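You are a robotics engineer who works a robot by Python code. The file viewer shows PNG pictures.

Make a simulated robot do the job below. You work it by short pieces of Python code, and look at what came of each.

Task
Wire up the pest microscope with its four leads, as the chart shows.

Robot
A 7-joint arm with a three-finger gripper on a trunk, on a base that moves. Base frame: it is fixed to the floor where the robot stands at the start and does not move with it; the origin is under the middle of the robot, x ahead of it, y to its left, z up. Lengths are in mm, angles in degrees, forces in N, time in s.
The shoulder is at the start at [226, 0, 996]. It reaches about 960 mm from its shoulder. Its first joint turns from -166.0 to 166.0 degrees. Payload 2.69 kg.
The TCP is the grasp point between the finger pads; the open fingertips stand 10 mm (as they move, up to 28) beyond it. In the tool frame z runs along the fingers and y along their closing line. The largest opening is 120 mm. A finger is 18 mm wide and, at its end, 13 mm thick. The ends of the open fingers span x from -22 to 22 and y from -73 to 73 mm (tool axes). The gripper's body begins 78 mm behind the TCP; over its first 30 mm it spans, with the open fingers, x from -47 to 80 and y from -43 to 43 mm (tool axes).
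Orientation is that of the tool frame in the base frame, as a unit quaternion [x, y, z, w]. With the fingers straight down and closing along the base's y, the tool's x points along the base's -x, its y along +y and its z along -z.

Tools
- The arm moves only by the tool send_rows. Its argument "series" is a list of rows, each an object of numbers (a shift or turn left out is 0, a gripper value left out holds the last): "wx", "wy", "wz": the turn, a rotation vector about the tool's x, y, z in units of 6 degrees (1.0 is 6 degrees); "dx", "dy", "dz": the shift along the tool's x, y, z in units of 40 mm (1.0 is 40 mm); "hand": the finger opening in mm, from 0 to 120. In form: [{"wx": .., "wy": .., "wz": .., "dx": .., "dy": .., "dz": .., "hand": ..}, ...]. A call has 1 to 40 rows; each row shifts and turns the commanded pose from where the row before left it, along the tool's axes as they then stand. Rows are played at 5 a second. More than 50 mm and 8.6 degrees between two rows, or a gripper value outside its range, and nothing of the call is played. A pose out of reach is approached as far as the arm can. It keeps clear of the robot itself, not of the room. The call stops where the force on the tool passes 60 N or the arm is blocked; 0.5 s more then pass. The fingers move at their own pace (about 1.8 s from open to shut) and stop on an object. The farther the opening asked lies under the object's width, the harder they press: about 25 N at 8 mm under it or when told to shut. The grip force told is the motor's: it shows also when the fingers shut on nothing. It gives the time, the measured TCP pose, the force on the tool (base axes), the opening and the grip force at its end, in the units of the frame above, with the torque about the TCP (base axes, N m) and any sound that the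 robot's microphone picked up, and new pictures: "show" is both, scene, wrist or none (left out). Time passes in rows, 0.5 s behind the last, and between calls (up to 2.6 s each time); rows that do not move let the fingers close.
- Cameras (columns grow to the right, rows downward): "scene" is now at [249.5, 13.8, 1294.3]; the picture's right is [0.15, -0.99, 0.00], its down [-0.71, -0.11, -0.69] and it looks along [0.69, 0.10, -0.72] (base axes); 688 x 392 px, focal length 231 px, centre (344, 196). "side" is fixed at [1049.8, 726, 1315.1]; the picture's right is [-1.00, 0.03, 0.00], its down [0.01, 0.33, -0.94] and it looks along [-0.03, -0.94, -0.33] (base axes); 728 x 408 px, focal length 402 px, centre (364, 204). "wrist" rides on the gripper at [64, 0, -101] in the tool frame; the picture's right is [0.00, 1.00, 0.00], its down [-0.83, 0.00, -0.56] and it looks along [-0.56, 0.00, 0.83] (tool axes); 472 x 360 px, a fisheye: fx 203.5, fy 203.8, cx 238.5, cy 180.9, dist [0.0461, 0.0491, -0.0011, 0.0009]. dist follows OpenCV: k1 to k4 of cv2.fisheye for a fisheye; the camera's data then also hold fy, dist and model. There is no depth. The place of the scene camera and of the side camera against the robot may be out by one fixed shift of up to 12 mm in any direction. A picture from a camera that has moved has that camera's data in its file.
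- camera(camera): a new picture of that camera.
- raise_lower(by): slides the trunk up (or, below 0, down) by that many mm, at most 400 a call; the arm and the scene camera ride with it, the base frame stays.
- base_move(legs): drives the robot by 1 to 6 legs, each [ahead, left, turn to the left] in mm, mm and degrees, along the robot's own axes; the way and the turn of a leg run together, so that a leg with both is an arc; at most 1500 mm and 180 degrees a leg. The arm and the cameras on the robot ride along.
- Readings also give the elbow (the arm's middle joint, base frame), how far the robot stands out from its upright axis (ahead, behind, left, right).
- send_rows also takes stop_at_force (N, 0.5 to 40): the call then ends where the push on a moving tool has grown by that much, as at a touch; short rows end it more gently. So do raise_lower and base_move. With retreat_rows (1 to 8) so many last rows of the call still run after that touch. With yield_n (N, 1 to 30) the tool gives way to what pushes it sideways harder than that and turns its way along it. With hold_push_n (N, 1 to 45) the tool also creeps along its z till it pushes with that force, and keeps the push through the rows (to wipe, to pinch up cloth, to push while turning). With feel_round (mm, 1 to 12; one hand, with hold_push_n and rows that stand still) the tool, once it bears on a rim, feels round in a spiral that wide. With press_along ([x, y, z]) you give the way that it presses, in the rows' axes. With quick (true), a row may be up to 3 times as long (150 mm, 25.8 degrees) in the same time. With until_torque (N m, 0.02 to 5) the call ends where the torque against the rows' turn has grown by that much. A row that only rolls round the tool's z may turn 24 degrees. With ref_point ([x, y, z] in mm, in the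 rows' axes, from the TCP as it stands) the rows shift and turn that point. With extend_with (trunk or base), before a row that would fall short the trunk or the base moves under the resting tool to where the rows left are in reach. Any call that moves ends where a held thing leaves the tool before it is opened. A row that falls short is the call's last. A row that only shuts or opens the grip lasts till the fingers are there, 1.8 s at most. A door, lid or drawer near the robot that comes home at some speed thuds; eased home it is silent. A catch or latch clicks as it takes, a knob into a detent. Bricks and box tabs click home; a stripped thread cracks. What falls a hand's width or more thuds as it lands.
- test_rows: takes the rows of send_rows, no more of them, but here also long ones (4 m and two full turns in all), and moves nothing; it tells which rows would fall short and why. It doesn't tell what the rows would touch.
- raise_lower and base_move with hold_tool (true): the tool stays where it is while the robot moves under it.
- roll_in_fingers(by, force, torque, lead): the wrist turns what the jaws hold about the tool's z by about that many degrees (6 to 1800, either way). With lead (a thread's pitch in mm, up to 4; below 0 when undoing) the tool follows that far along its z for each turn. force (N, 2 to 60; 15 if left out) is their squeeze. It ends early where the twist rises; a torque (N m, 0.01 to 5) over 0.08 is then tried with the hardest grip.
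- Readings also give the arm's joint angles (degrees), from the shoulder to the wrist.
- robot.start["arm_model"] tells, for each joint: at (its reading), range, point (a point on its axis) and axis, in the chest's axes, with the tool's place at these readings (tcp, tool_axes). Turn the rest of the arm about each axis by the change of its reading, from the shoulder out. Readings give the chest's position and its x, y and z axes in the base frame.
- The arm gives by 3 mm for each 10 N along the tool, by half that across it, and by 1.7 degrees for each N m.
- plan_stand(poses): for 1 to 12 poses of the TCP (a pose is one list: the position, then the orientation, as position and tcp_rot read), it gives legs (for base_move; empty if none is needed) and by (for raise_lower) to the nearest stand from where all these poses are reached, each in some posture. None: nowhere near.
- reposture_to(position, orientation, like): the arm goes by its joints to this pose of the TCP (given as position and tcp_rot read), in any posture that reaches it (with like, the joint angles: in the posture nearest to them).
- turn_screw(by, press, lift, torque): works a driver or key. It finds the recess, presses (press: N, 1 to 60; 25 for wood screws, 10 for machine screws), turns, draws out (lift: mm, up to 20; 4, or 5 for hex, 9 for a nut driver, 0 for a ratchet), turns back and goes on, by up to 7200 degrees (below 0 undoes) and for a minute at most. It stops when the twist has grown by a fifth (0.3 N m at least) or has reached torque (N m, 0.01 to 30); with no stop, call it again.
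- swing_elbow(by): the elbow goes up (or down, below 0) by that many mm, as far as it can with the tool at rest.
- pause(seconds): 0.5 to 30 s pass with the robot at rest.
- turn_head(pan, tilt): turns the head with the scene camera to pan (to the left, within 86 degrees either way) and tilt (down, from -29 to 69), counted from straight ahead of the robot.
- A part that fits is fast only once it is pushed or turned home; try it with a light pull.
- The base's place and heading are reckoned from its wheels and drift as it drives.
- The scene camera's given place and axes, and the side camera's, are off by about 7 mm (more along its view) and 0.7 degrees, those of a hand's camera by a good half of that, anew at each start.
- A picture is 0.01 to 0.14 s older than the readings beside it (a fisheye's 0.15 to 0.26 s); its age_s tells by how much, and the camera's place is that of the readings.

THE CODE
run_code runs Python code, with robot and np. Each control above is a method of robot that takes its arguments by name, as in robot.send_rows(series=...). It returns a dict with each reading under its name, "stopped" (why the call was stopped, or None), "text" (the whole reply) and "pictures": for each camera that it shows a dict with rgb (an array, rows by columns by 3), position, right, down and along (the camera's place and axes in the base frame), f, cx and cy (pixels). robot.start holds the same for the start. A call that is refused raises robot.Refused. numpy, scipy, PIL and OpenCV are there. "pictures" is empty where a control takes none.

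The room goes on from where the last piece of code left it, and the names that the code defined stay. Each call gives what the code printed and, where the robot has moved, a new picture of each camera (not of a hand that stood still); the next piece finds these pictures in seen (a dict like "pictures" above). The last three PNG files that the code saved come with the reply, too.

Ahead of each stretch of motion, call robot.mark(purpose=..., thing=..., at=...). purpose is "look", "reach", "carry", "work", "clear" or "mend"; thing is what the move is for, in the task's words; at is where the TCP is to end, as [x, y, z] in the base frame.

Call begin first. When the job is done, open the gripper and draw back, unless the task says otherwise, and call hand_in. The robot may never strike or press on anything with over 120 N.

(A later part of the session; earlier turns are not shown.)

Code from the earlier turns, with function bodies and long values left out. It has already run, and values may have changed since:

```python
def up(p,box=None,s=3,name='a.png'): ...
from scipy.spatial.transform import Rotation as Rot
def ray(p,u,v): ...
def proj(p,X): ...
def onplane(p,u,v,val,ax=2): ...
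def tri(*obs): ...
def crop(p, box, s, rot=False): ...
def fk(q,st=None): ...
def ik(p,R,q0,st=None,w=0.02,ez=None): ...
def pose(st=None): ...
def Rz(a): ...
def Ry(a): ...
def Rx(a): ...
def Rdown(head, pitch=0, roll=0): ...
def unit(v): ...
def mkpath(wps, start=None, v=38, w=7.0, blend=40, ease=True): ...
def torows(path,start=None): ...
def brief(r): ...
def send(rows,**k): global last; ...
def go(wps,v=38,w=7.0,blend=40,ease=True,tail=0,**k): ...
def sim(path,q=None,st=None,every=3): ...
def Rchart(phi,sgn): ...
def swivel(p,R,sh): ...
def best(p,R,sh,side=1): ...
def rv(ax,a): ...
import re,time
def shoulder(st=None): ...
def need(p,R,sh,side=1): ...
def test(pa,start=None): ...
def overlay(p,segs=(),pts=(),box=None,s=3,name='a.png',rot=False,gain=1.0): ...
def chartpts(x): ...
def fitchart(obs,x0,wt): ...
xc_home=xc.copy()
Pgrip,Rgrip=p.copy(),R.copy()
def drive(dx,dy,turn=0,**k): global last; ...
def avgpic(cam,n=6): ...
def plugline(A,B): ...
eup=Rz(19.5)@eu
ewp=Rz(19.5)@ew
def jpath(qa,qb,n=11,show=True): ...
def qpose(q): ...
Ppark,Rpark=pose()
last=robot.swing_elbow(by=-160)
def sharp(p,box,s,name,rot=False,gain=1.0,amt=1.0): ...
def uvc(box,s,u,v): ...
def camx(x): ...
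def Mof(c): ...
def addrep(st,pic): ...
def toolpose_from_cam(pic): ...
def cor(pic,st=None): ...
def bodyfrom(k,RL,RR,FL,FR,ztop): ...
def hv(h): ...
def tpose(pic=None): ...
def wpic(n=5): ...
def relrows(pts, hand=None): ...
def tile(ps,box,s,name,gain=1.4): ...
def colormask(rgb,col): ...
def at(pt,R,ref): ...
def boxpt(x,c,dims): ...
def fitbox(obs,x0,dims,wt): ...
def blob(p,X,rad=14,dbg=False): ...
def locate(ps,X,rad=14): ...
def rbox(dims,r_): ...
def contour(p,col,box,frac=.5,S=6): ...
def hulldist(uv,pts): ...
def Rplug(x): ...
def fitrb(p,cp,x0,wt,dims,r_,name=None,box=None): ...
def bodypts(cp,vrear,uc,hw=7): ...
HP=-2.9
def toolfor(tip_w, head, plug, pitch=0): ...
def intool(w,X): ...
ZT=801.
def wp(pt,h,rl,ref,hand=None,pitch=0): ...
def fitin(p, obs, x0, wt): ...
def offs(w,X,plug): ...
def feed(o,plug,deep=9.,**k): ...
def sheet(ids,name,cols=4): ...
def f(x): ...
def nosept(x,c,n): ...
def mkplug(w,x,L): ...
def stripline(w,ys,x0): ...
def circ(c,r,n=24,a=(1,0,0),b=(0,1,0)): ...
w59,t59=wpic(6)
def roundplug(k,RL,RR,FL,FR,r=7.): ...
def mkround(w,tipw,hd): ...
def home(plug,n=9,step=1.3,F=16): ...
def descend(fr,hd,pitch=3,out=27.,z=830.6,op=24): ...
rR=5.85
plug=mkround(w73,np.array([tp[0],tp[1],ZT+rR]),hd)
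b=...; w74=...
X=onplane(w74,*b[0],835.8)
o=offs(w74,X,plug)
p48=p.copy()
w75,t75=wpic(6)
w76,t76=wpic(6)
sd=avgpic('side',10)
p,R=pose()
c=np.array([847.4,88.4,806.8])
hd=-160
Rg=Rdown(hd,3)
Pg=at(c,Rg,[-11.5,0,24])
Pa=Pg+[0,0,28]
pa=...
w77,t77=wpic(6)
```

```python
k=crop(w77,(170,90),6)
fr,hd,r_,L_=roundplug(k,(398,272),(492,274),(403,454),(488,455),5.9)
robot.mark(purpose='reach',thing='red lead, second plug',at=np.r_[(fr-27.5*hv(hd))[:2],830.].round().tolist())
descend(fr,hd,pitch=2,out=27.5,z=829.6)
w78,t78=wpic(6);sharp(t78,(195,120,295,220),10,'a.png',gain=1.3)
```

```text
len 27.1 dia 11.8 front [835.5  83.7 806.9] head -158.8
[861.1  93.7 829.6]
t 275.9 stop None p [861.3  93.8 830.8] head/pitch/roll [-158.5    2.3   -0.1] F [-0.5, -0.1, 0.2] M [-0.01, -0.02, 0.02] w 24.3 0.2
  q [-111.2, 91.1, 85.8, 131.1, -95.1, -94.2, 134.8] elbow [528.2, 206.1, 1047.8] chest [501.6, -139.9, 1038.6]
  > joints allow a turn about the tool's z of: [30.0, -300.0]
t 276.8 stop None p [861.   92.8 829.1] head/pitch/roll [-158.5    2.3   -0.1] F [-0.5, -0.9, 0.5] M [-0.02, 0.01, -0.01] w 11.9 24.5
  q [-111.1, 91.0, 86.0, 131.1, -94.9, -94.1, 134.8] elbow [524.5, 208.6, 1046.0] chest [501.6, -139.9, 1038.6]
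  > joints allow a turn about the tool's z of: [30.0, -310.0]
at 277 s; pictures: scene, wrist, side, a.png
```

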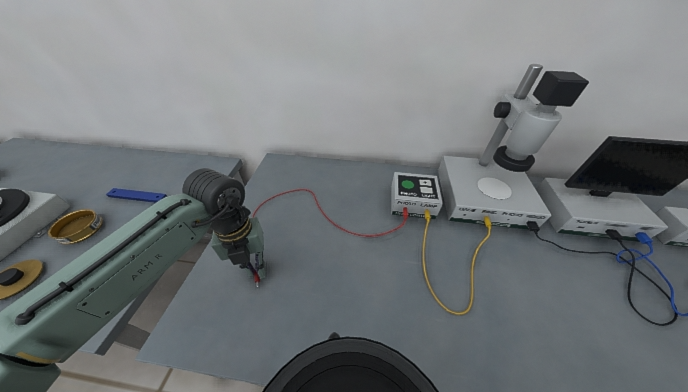

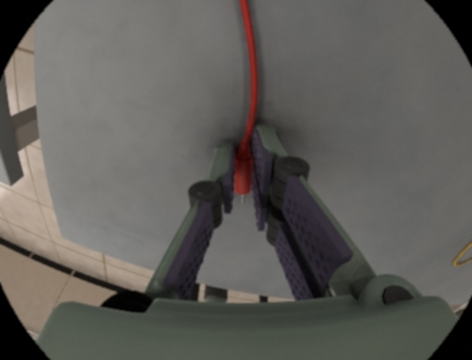

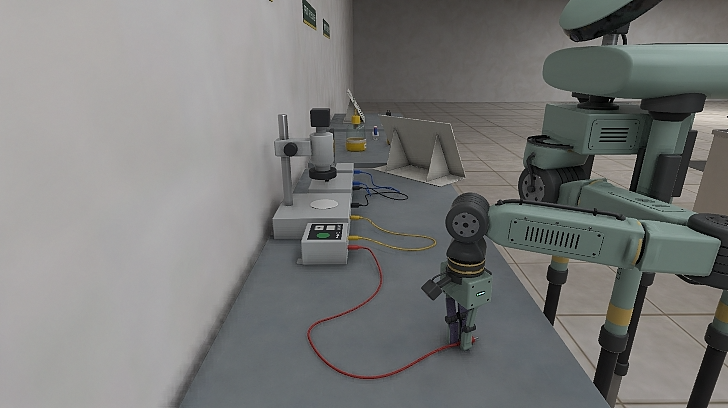

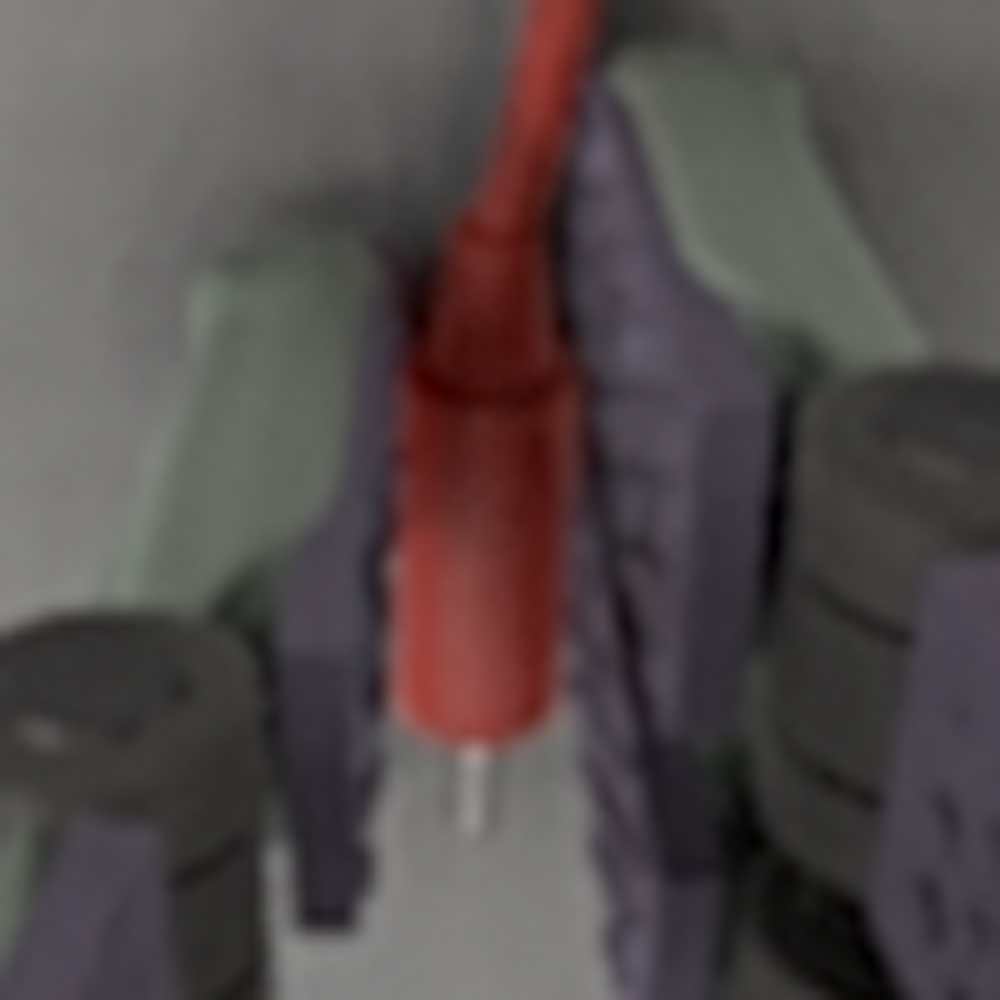

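```python
k=crop(w78,(195,120),10)
fr,hd,r_,L_=roundplug(k,(402,364),(581,368),(394,704),(557,708),rR)
ft=onplane(*k(474,747),ZT+2*rR);tp=onplane(*k(470,840),ZT+rR+1.75)
print('front by top',intool(w78,ft),'by sides',intool(w78,fr),'tip',intool(w78,tp))
plug=mkround(w78,np.array([tp[0],tp[1],ZT+rR]),hd);print(plug['tip'],Rot.from_matrix(plug['R']@np.diag([-1.,-1,1])).as_euler('ZYX',degrees=True))
p,R=pose()
PH=np.array([1059.5,-550.5,835.7])
Pt,Rt=toolfor(PH-14*hv(HP),HP,plug)
wps=[(p+[-1,-3,36],Rdown(-154,2)),(np.array([880,-60,912.]),Rdown(-105,2)),(np.array([915,-320,922.]),Rdown(-65,2)),(np.array([950,-510,900.]),Rdown(-25,2)),(Pt-22*hv(HP)+[0,2,10],Rdown(-6,2)),(Pt,Rt)]
pa=mkpath(wps,v=36,w=7,blend=35);bad=test(pa)[0];print(len(pa),bad,Pt)
if not bad:
    robot.mark(purpose='carry',thing='red lead, plug to Microscope PHOTO',at=Pt.round().tolist())
    send(torows(pa))
    w79,t79=wpic(6)
    b=blob(w79,PH,8);print(b,proj(w79,PH));X=onplane(w79,*b[0],835.7);print(X,offs(w79,X,plug),offs(w79,PH,plug))
    sharp(t79,(205,140,285,240),10,'a.png',gain=1.4)
```

```text
len 27.9 dia 11.6 front [835.3  83.4 806.8] head -159.7
front by top [-25.1  -0.8  17. ] by sides [-25.9  -0.5  22.9] tip [-37.4  -0.8  21.6]
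[-37.3  -0.8  23.4] [ 1.2  2.3 -0. ]
27 [] [1007.3 -547.8  857.6]
t 283.0 stop None p [1004.3 -547.9  854.4] head/pitch/roll [-1.5  2.6  0.4] F [-0.6, 0.8, 0.0] M [0.03, 0.01, 0.0] w 11.9 25.2
  q [-1.9, 105.0, 97.5, 88.4, -102.7, -83.3, -87.0] elbow [948.6, -192.5, 1124.0] chest [501.1, -140.1, 1035.4]
  > joints allow a turn about the tool's z of: [260.0, -90.0]
(array([240.7, 220.2]), np.float32(24.351511)) [240.  219.3]
[1060.5 -550.   835.7] [17.3  0.1 -2.7] [16.3  0.6 -2.7]
at 283 s; pictures: scene, wrist, side, a.png
```

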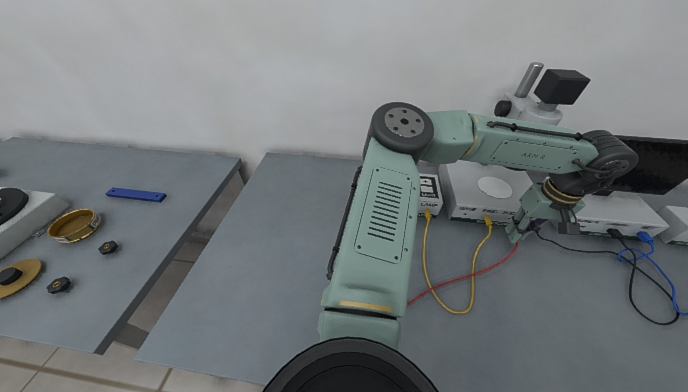

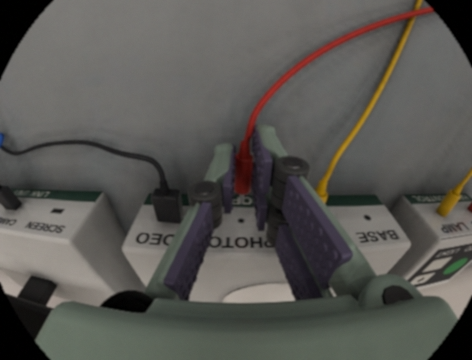

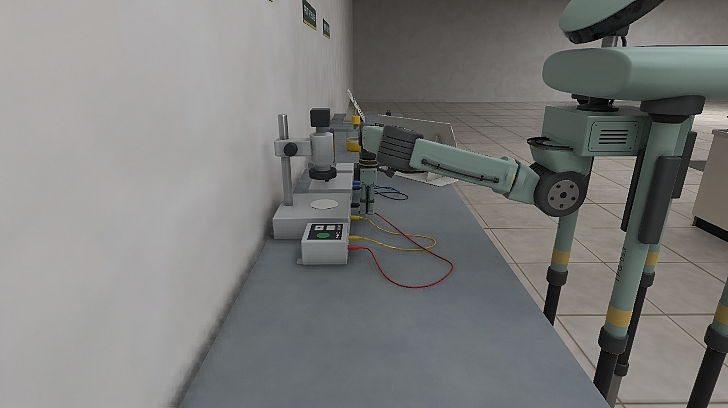

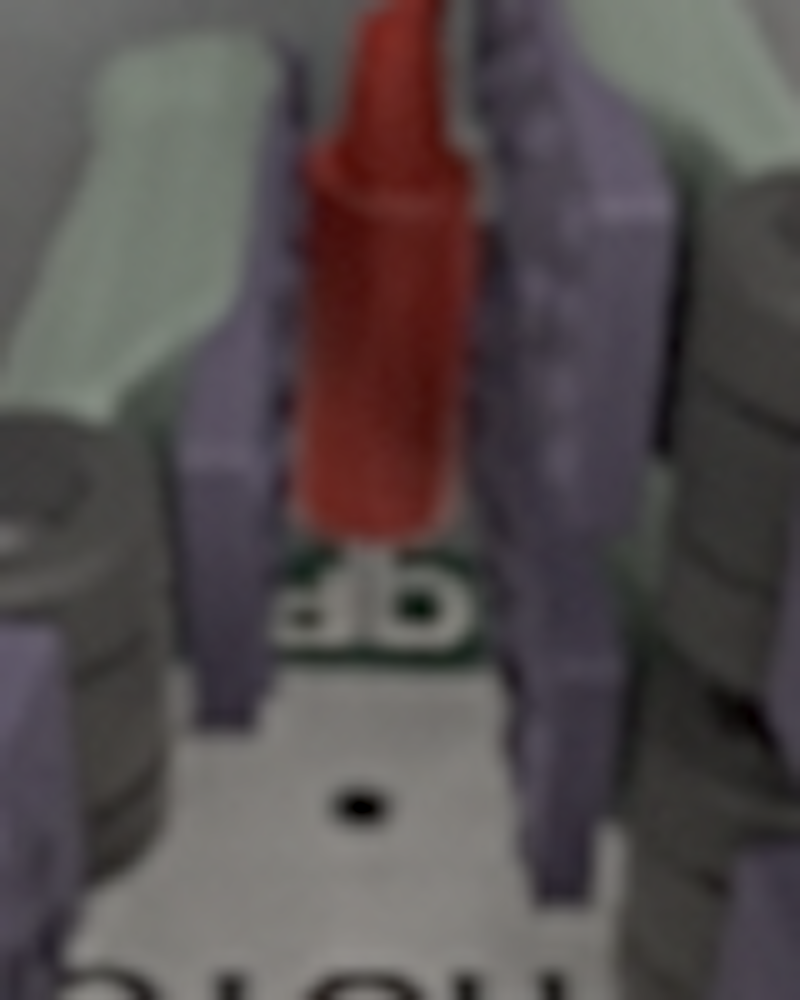

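```python
plug['tip']=plug['tip']+[.1,-.2,.3]
X=onplane(w79,*b[0],836.1);o=offs(w79,X,plug);print(X,o)
p,R=pose();p48=p.copy()
robot.mark(purpose='work',thing='red lead, plug into Microscope PHOTO',at=(p+R@plug['R']@(o+[12,0,0])).round().tolist())
r=feed(o,plug,deep=9.)
p,R=pose();print('moved',plug['R'].T@R.T@(p-p48))
w80,t80=wpic(6);sharp(t80,(205,140,285,230),11,'a.png',gain=1.7)
```

```text
[1060.1 -550.   836.1] [17.  -0.1 -3.4]
t 285.5 stop stopped in row 10: the force on the tool changed by as much as was asked; the commanded pose now lies on the row's line, as far along as the tool got p [1025.3 -548.5  859.5] head/pitch/roll [-1.6  2.6  0.3] F [-0.9, 0.1, -0.2] M [0.0, 0.01, -0.03] w 11.9 24.8
  q [-1.1, 104.9, 97.9, 84.2, -103.1, -83.9, -83.4] elbow [949.6, -193.9, 1122.1] chest [501.3, -140.2, 1035.8]
  > joints allow a turn about the tool's z of: [250.0, -90.0]
  > stopped in row 10: the force on the tool changed by as much as was asked; the commanded pose now lies on the row's line, as far along as the tool got
moved [21.  -0.5 -5. ]
at 285 s; pictures: scene, wrist, side, a.png
```

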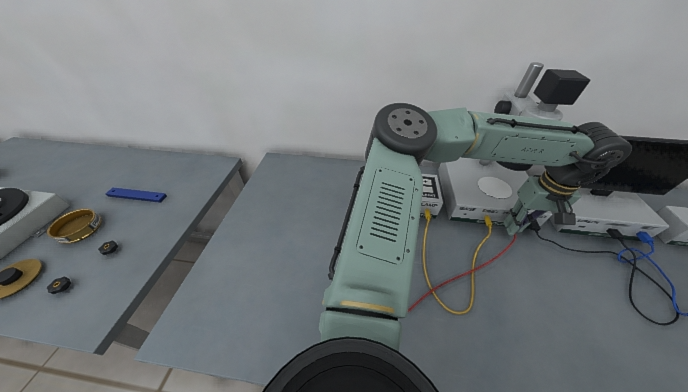

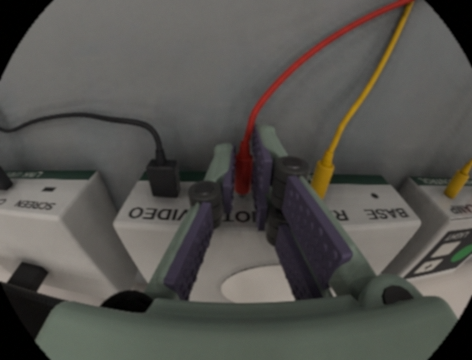

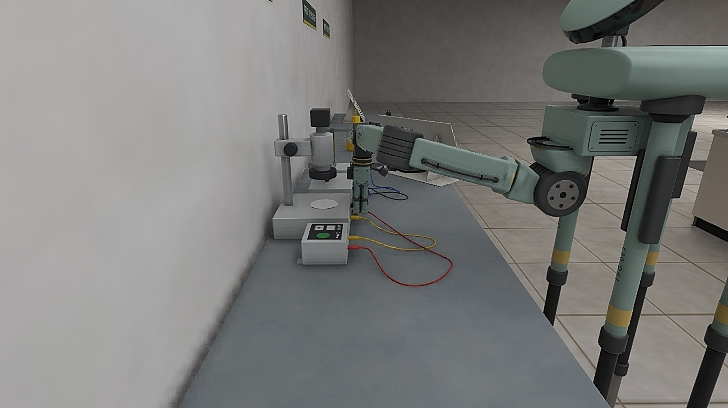

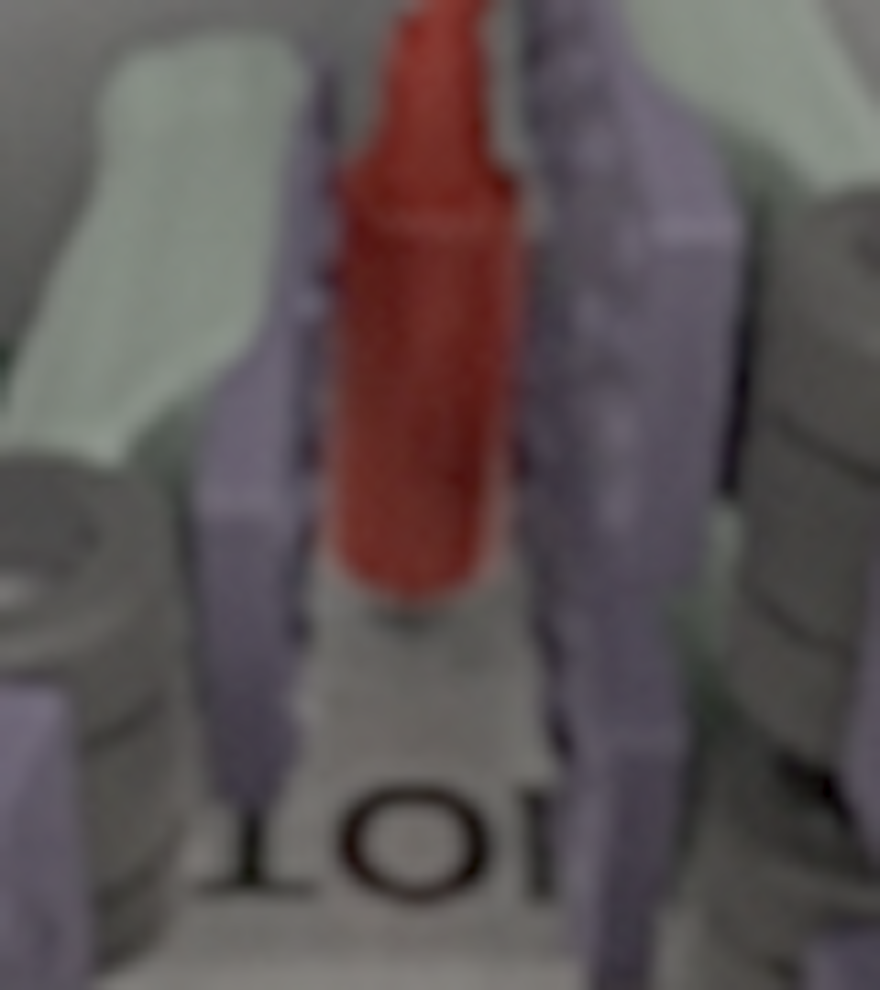

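```python
r=home(plug)
w81,t81=wpic(6);sharp(t81,(205,140,285,230),11,'a.png',gain=1.7)
sharp(t81,(100,120,400,260),5,'b.png',gain=1.3)
```

```text
t 287.5 stop None p [1032.2 -549.9  859.5] head/pitch/roll [-1.8  1.8  0.4] F [-13.1, 0.3, -0.4] M [0.02, 0.26, 0.01] w 11.9 24.6
  q [-0.8, 104.3, 97.7, 82.2, -103.4, -84.6, -81.7] elbow [949.1, -198.4, 1118.8] chest [500.7, -140.2, 1035.8]
  > joints allow a turn about the tool's z of: [250.0, -100.0]
  > heard: snap
moved [ 7.   1.  -0.1]
at 288 s; pictures: scene, wrist, side, a.png, b.png
```

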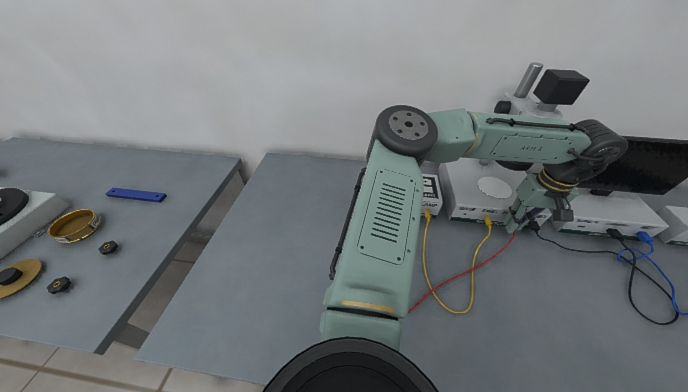

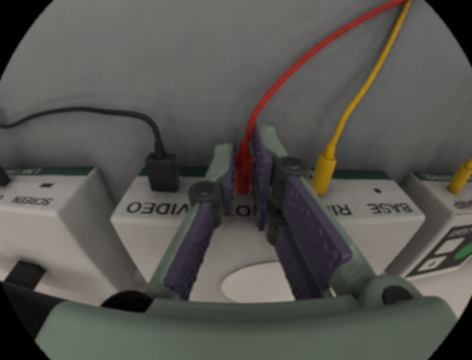

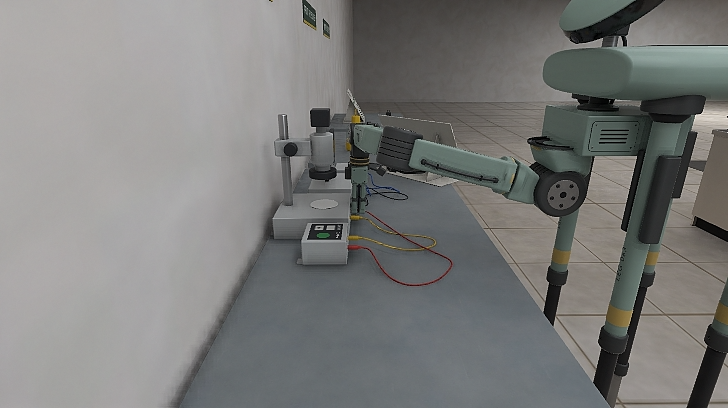

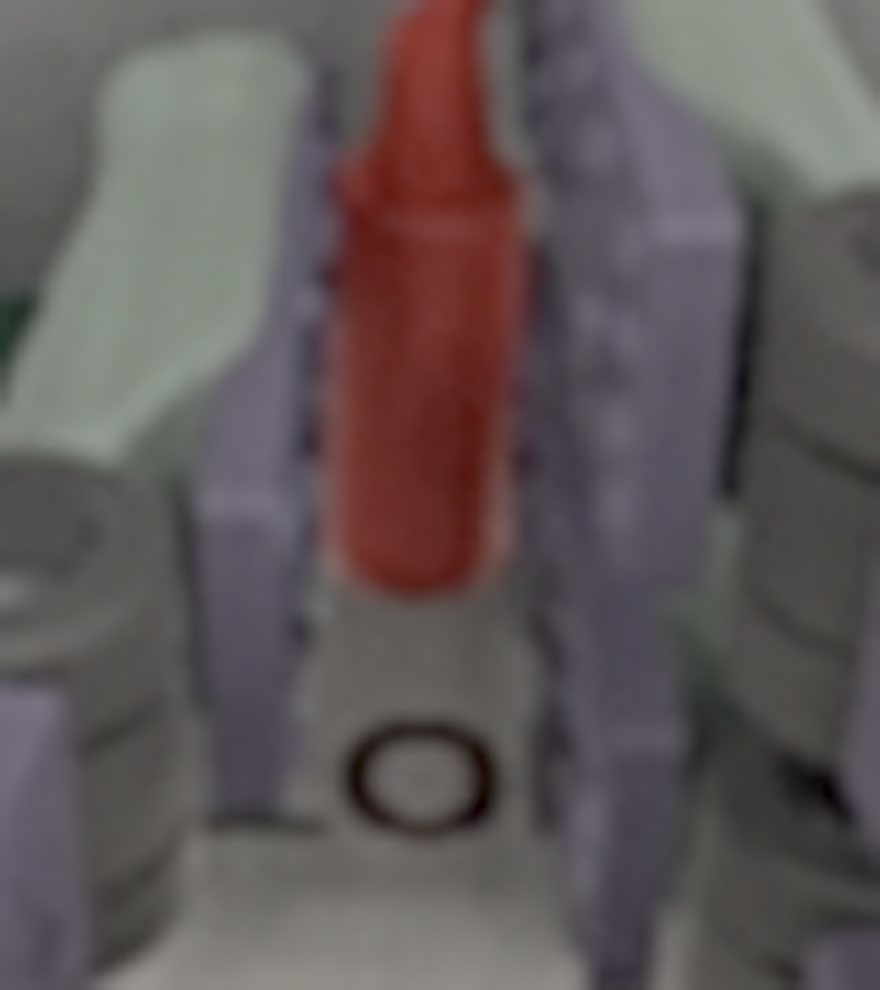

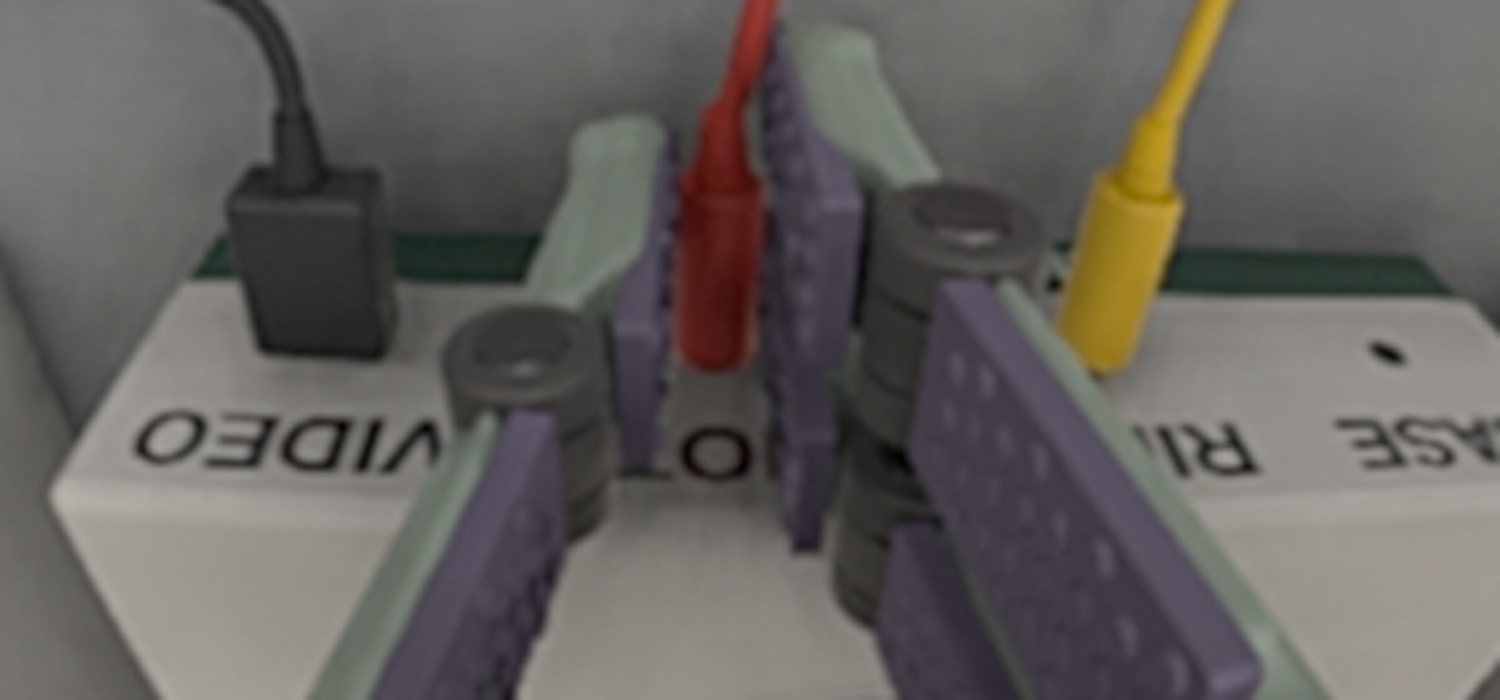

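```python
k=crop(w81,(100,120),5);n=hv(HP);zs=836.
for nm,uv,dz in (('VIDEO R',(258,352),5.05),('VIDEO L',(380,358),5.05),('red',(716,371),5.85),('RING',(1102,374),6.4),('BASE hole',(1387,353),0),('strip R',(195,279),-18.5),('strip mid',(480,285),-18.5),('strip L',(1440,296),-18.5)):
    X=onplane(*k(*uv),zs+dz);print(nm,X.round(1),'normal %.1f'%(X@n))
sharp(t76,(100,130,300,230),7,'a.png',gain=1.4)
sharp(t59,(100,130,400,230),5,'b.png',gain=1.6)
sd=avgpic('side',12);sharp(sd,(335,165,395,260),11,'c.png',gain=1.1,amt=.3)
```

```text
VIDEO R [1054.2 -617.7  841. ] normal 1084.1
VIDEO L [1055.7 -598.8  841. ] normal 1084.7
red [1058.7 -550.6  841.8] normal 1085.2
RING [1061.2 -493.3  842.4] normal 1084.8
BASE hole [1065.  -436.4  836. ] normal 1085.7
strip R [1056.5 -638.8  817.5] normal 1087.5
strip mid [1059.6 -588.4  817.5] normal 1088.0
strip L [1066.9 -411.   817.5] normal 1086.3
at 288 s; pictures: a.png, b.png, c.png
```

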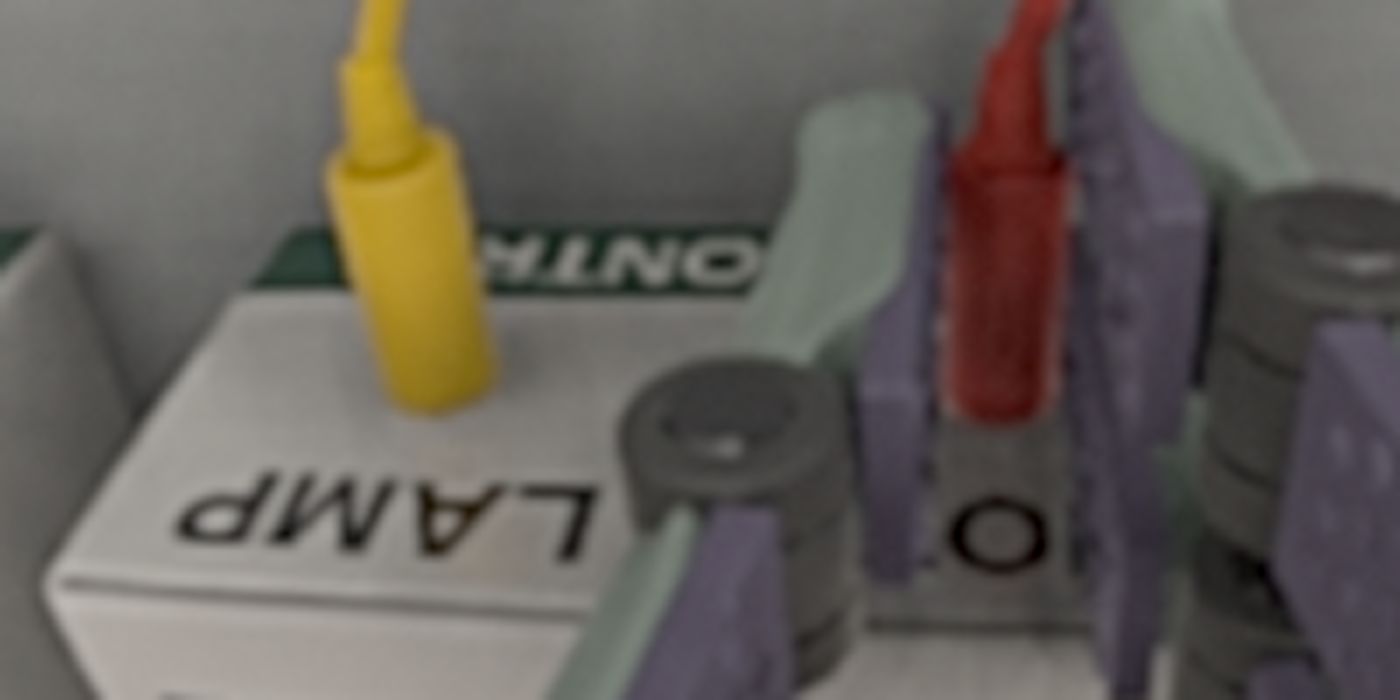

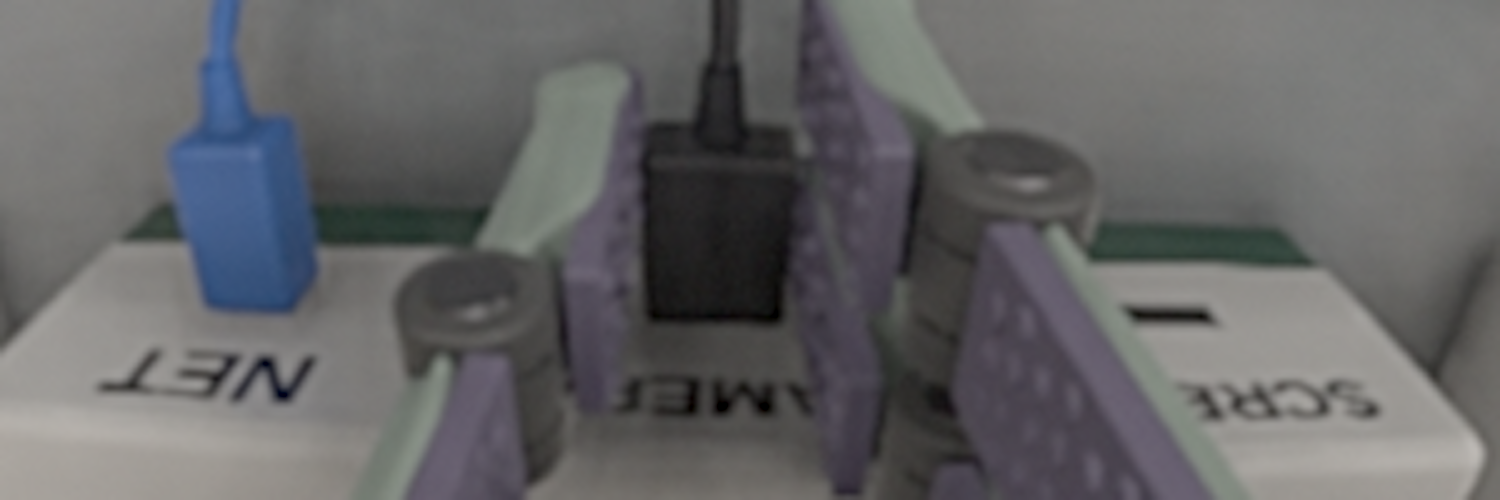

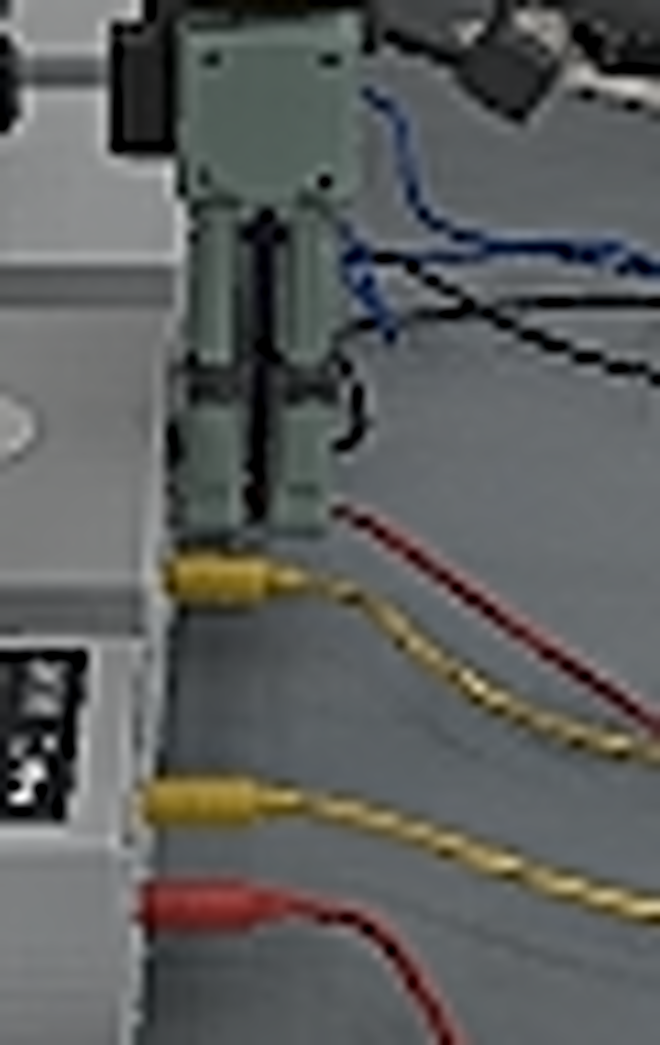

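```python
s0=robot.start['pictures']['side'];c0_=robot.start['pictures']['scene']
sharp(s0,(340,95,520,245),6,'a.png',gain=1.1,amt=.4)
sharp(c0_,(330,90,688,330),4,'b.png',gain=1.1,amt=.6)
for n_ in ('Ppark','Pgrip','eup','ewp'): print(n_,np.round(globals()[n_],3).tolist())
print(np.round(Rpark,3).tolist(),np.round(Rgrip,3).tolist())
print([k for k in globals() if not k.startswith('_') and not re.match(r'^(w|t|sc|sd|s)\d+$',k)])
```

```text
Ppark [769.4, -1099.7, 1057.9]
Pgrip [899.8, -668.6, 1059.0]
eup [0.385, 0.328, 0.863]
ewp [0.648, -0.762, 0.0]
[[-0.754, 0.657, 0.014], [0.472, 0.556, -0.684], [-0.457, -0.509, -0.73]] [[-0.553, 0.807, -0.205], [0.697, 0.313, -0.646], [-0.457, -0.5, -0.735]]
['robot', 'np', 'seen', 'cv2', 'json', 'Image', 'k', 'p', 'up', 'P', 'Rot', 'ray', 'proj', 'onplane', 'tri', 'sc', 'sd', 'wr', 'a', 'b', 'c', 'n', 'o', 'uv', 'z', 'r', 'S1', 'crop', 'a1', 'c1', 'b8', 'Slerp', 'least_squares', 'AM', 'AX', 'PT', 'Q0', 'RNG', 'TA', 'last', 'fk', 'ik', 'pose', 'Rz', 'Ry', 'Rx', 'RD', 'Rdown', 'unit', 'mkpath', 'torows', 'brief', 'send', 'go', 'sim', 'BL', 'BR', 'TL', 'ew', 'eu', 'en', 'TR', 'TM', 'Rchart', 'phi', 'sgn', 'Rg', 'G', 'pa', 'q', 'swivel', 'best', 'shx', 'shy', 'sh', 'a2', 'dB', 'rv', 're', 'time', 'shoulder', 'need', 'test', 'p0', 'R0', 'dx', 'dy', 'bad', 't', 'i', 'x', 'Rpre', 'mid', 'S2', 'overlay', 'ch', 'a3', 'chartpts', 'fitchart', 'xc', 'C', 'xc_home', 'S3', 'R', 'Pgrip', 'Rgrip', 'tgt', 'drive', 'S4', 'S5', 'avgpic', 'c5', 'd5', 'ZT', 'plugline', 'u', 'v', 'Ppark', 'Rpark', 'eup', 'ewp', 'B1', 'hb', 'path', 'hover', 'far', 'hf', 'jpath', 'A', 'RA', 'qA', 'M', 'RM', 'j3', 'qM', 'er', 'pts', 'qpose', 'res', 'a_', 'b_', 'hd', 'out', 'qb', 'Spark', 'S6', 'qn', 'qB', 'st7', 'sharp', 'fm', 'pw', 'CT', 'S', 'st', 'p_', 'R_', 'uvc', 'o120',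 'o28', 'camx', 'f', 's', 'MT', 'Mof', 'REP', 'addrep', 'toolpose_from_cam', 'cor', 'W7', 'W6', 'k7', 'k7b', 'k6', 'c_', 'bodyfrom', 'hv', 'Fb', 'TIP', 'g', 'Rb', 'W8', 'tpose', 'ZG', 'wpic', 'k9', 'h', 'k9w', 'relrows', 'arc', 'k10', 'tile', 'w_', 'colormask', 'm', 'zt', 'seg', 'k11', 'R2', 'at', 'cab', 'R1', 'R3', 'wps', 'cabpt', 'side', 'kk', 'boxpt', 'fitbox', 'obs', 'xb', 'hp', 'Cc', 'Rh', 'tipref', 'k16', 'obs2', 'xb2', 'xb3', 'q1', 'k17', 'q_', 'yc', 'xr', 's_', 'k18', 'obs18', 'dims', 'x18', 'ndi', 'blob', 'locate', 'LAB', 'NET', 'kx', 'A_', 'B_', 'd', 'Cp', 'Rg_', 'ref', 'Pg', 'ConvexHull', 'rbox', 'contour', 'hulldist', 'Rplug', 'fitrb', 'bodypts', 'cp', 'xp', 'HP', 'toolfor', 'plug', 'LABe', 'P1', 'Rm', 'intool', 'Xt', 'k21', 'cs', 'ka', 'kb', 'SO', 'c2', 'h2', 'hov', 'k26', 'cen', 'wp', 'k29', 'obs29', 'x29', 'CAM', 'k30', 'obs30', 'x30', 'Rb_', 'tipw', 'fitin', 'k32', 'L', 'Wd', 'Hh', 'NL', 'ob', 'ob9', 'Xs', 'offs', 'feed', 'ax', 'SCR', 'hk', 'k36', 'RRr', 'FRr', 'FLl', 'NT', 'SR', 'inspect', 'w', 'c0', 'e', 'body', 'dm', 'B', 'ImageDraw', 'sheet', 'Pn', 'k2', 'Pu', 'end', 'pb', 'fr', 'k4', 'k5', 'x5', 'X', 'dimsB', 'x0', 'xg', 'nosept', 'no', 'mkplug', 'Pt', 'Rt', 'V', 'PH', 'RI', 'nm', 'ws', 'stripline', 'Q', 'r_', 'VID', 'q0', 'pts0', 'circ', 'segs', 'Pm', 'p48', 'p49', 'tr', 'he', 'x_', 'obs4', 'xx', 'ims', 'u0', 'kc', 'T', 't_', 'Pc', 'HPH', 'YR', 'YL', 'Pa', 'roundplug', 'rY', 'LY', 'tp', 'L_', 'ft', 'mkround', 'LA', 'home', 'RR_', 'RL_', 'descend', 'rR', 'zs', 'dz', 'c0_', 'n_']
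at 288 s; pictures: a.png, b.png
```

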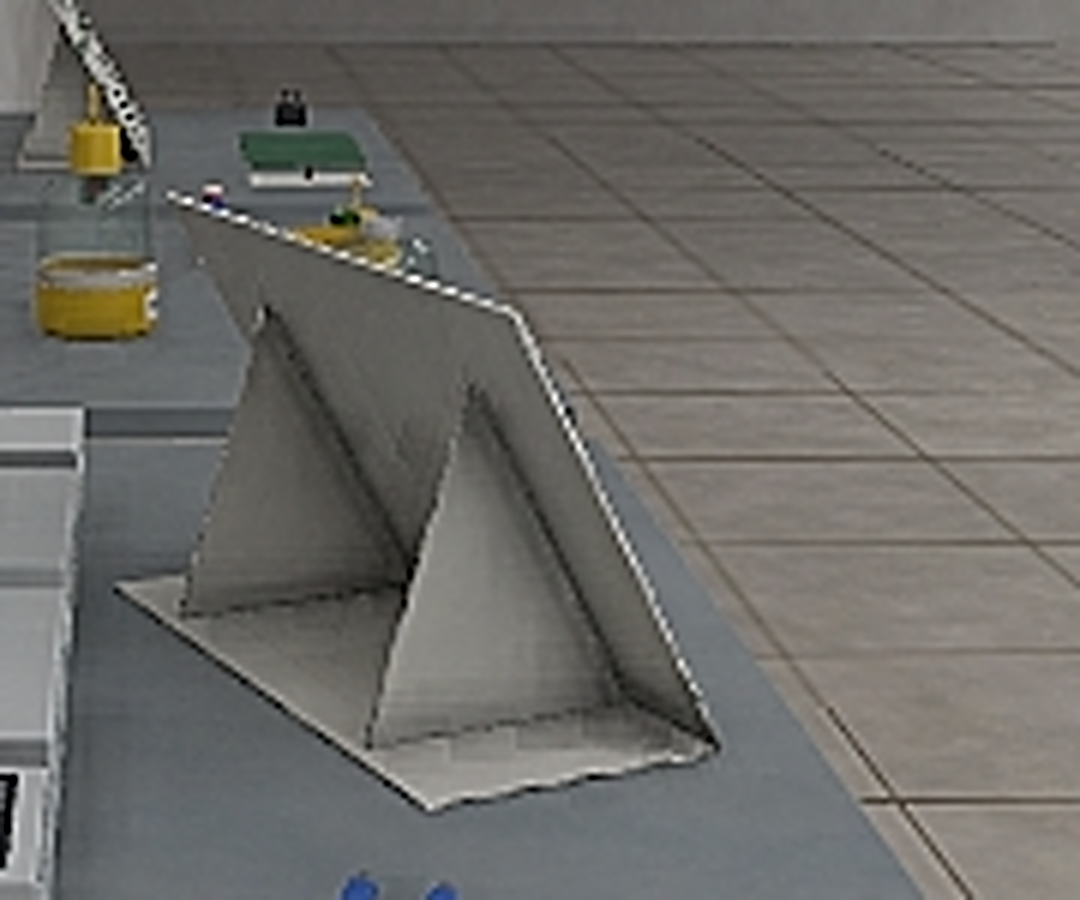

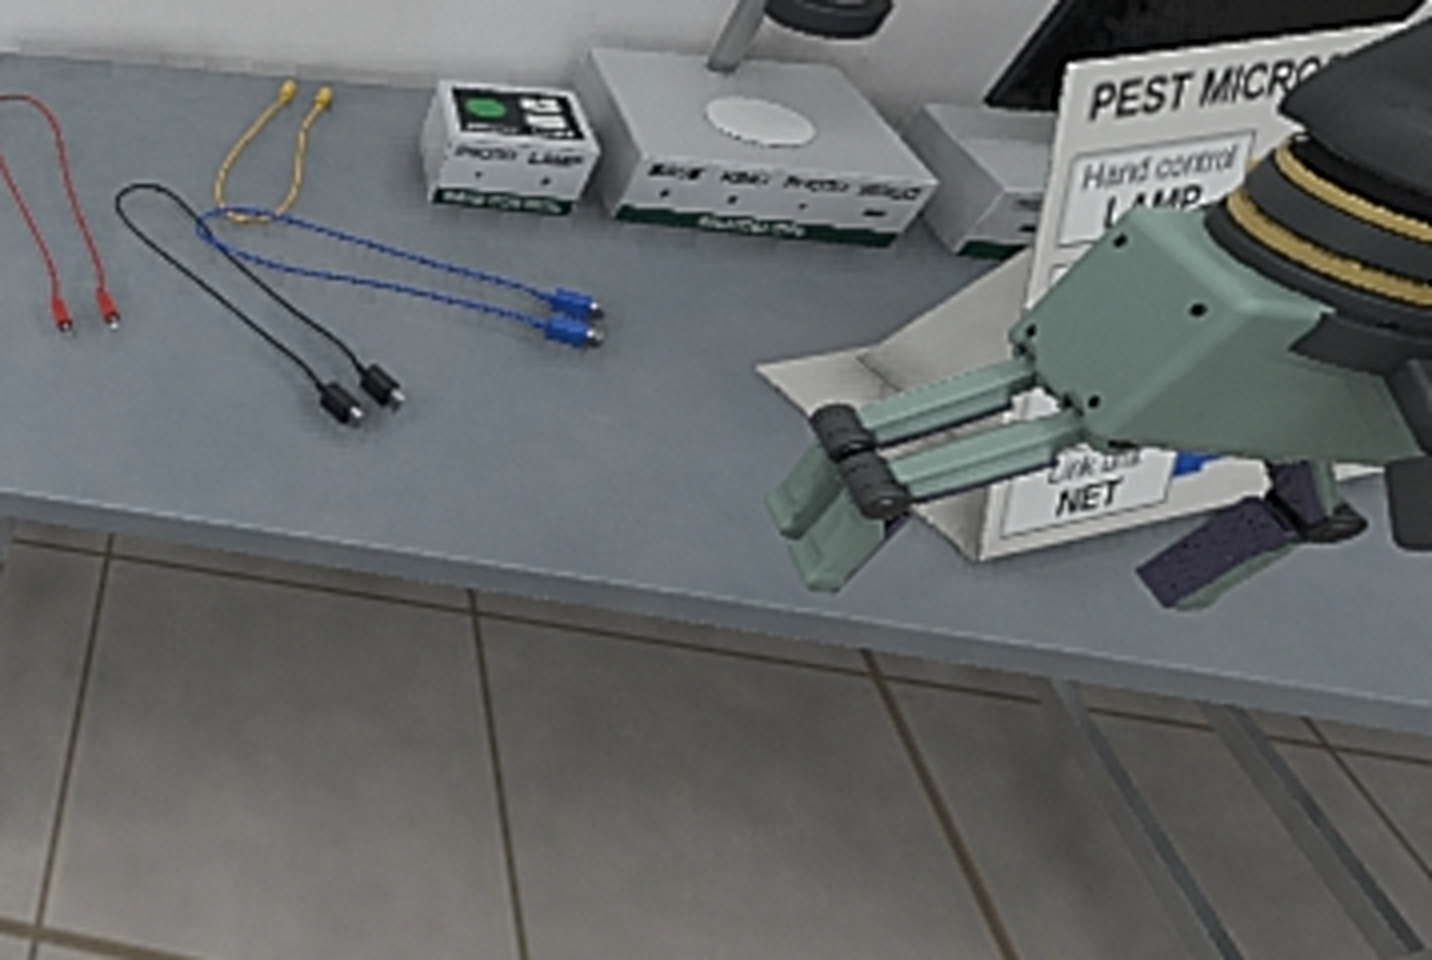

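```python
def chartgrip(x,phi,up=0.,depth=9.5):
    C=chartpts(x);e,u=C['ew'],C['eu'];ph=np.radians(phi)
    z=-u*np.cos(ph)+e*np.sin(ph);xx=-(e*np.cos(ph)+u*np.sin(ph))
    return (C['TL']+C['TR'])/2+u*(up-depth),np.column_stack([xx,np.cross(z,xx),z])
def movechart(x,top,ang,dz=0):
    y=np.array(x,float).copy();y[2]=ang;y[3]+=dz;C=chartpts(y);y[:2]+=np.array(top[:2])-((C['TL']+C['TR'])/2)[:2];return y
top_park=Ppark+9.5*eup
xpark=movechart(xc_home,top_park,np.degrees(np.arctan2(ewp[1],ewp[0])));print(xpark,{k:v.round() for k,v in chartpts(xpark).items()})
def chartrefs(x):
    C=chartpts(x);return dict(front=(C['BL']+C['BR'])/2,base=(C['BL']+C['BR']+C['KL']+C['KR'])/4,board=(C['BL']+C['BR']+C['TL']+C['TR'])/4,top=(C['TL']+C['TR'])/2)
H=chartrefs(xc_home)
xfin=movechart(xc_home,H['top']+[-21,-12,0],xc_home[2]-10)
print({k:(v-H[k]).round() for k,v in chartrefs(xfin).items()},{k:v.round() for k,v in chartpts(xfin).items()})
def stat(bx,by,h=-3.4):
    return {'chest position':[bx+123*np.cos(np.radians(h)),by+123*np.sin(np.radians(h)),1037],'chest axes':Rz(h).T.tolist()}
def boarddist(x,pts):
    C=chartpts(x);G=np.array([C['BL']+(C['BR']-C['BL'])*a+(C['TL']-C['BL'])*b for a in np.linspace(0,1,15) for b in np.linspace(0,1,10)])
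    out=[]
    for A,B in ((pts[1],pts[3]),(pts[3],pts[5])):
        S=A+(B-A)*np.linspace(0,1,12)[:,None];out.append(np.linalg.norm(S[:,None]-G[None],axis=2).min())
    return np.round(out)
q0=np.array(last['joint angles'],float)
for bx,by in ((300,-600),(270,-550),(300,-500)):
  for phi in (0,12,24):
    st=stat(bx,by);q=q0.copy();o=[]
    for x,up in ((xpark,70),(xpark,0),(movechart(xc_home,[850,-950],-66,55),0),(movechart(xfin,chartrefs(xfin)['top'],xfin[2],55),0),(xfin,0),(xfin,70)):
        P,R=chartgrip(x,phi,up)
        for _ in range(2): q,e,er,pts=ik(P,R,q,st)
        o.append('%s e%.0f %s'%(q.round().astype(int).tolist(),e+er,boarddist(x,pts).astype(int).tolist()))
    print(bx,by,phi,*o,sep='\n   ')
```

```text
[  654.9 -1197.    -49.6   802.7    30.4   424.1   306.7   193. ] {'BL': array([  518., -1035.,   803.]), 'BR': array([  792., -1359.,   803.]), 'TL': array([ 636., -935., 1067.]), 'TR': array([  910., -1258.,  1067.]), 'KL': array([ 665., -910.,  803.]), 'KR': array([  939., -1234.,   803.]), 'ew': array([ 1., -1.,  0.]), 'eu': array([0., 0., 1.])}
{'front': array([-28.,  14.,   0.]), 'base': array([-24.,  -2.,   0.]), 'board': array([-25.,   1.,   0.]), 'top': array([-21., -12.,   0.])} {'BL': array([ 691., -501.,  803.]), 'BR': array([ 771., -918.,  803.]), 'TL': array([ 844., -472., 1067.]), 'TR': array([ 923., -889., 1067.]), 'KL': array([ 881., -465.,  803.]), 'KR': array([ 961., -881.,  803.]), 'ew': array([ 0., -1.,  0.]), 'eu': array([0., 0., 1.])}
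300
   -600
   0
   [3, 106, 65, 78, -125, -95, -48] e0 [294, 289]
   [4, 102, 69, 86, -121, -88, -51] e0 [291, 226]
   [-9, 101, 59, 82, -129, -110, -29] e0 [149, 158]
   [-52, 121, 76, 92, -151, -114, 19] e0 [151, 132]
   [-53, 117, 79, 98, -147, -109, 20] e0 [173, 156]
   [-49, 123, 81, 86, -150, -114, 26] e8 [188, 189]
300
   -600
   12
   [-4, 106, 63, 90, -118, -85, -54] e0 [311, 289]
   [-2, 102, 68, 97, -113, -78, -58] e0 [307, 221]
   [-15, 98, 55, 92, -124, -100, -32] e0 [177, 166]
   [-52, 103, 60, 95, -144, -114, 5] e0 [113, 70]
   [-54, 98, 63, 101, -139, -110, 6] e0 [131, 89]
   [-51, 109, 67, 87, -145, -114, 14] e0 [144, 137]
300
   -600
   24
   [-9, 105, 61, 101, -109, -76, -61] e0 [323, 276]
   [-7, 103, 67, 108, -102, -70, -67] e0 [318, 206]
   [-21, 94, 52, 102, -118, -90, -35] e0 [200, 164]
   [-49, 88, 46, 100, -136, -114, -6] e0 [82, 36]
   [-51, 82, 50, 105, -132, -112, -4] e0 [97, 43]
   [-49, 93, 51, 92, -136, -114, 1] e0 [104, 82]
270
   -550
   0
   [12, 108, 70, 62, -123, -97, -40] e0 [302, 282]
   [12, 104, 73, 70, -121, -90, -44] e0 [299, 225]
   [-1, 104, 64, 67, -127, -111, -22] e0 [155, 140]
   [-41, 120, 80, 84, -149, -114, 18] e0 [150, 128]
   [-43, 117, 82, 90, -146, -108, 18] e0 [173, 153]
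   [-39, 123, 86, 77, -150, -114, 25] e8 [190, 187]
270
   -550
   12
   [4, 108, 68, 77, -117, -85, -47] e0 [333, 286]
   [5, 104, 72, 84, -113, -79, -51] e0 [328, 221]
   [-8, 101, 60, 80, -123, -99, -26] e0 [194, 157]
   [-42, 102, 61, 88, -139, -114, 3] e0 [115, 69]
   [-44, 97, 64, 94, -135, -110, 4] e0 [133, 88]
   [-41, 108, 68, 80, -141, -114, 12] e0 [144, 135]
270
   -550
   24
   [-2, 107, 67, 90, -109, -74, -55] e0 [354, 275]
   [0, 104, 72, 96, -103, -68, -61] e0 [347, 206]
   [-15, 98, 57, 91, -118, -88, -31] e0 [226, 161]
   [-40, 88, 46, 94, -130, -114, -8] e0 [92, 38]
   [-42, 81, 49, 100, -126, -112, -6] e0 [107, 46]
   [-40, 92, 50, 86, -131, -114, 0] e0 [109, 83]
300
   -500
   0
   [21, 110, 73, 55, -122, -96, -41] e0 [321, 286]
   [21, 105, 75, 63, -120, -89, -44] e0 [316, 226]
   [6, 106, 66, 65, -126, -108, -25] e0 [175, 157]
   [-35, 113, 70, 88, -145, -114, 3] e0 [113, 101]
   [-36, 108, 73, 94, -141, -109, 4] e0 [134, 127]
   [-34, 120, 80, 79, -148, -114, 14] e0 [161, 174]
300
   -500
   12
   [12, 109, 71, 71, -116, -83, -49] e0 [358, 289]
   [13, 105, 75, 78, -112, -77, -53] e0 [350, 221]
   [-2, 103, 63, 78, -122, -96, -29] e0 [216, 175]
   [-34, 96, 53, 93, -135, -114, -10] e0 [97, 68]
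   [-36, 91, 57, 99, -131, -111, -9] e0 [111, 81]
   [-35, 101, 59, 85, -136, -114, -1] e0 [115, 120]
300
   -500
   24
   [6, 110, 70, 85, -107, -72, -58] e0 [383, 276]
   [8, 107, 75, 90, -102, -66, -63] e0 [373, 206]
   [-9, 100, 60, 91, -116, -84, -35] e0 [247, 177]
   [-36, 87, 45, 99, -130, -109, -15] e0 [101, 67]
   [-38, 81, 49, 105, -125, -107, -13] e0 [115, 72]
   [-34, 89, 46, 92, -128, -112, -10] e0 [104, 94]
at 288 s; pictures: none, as the robot has not moved
```

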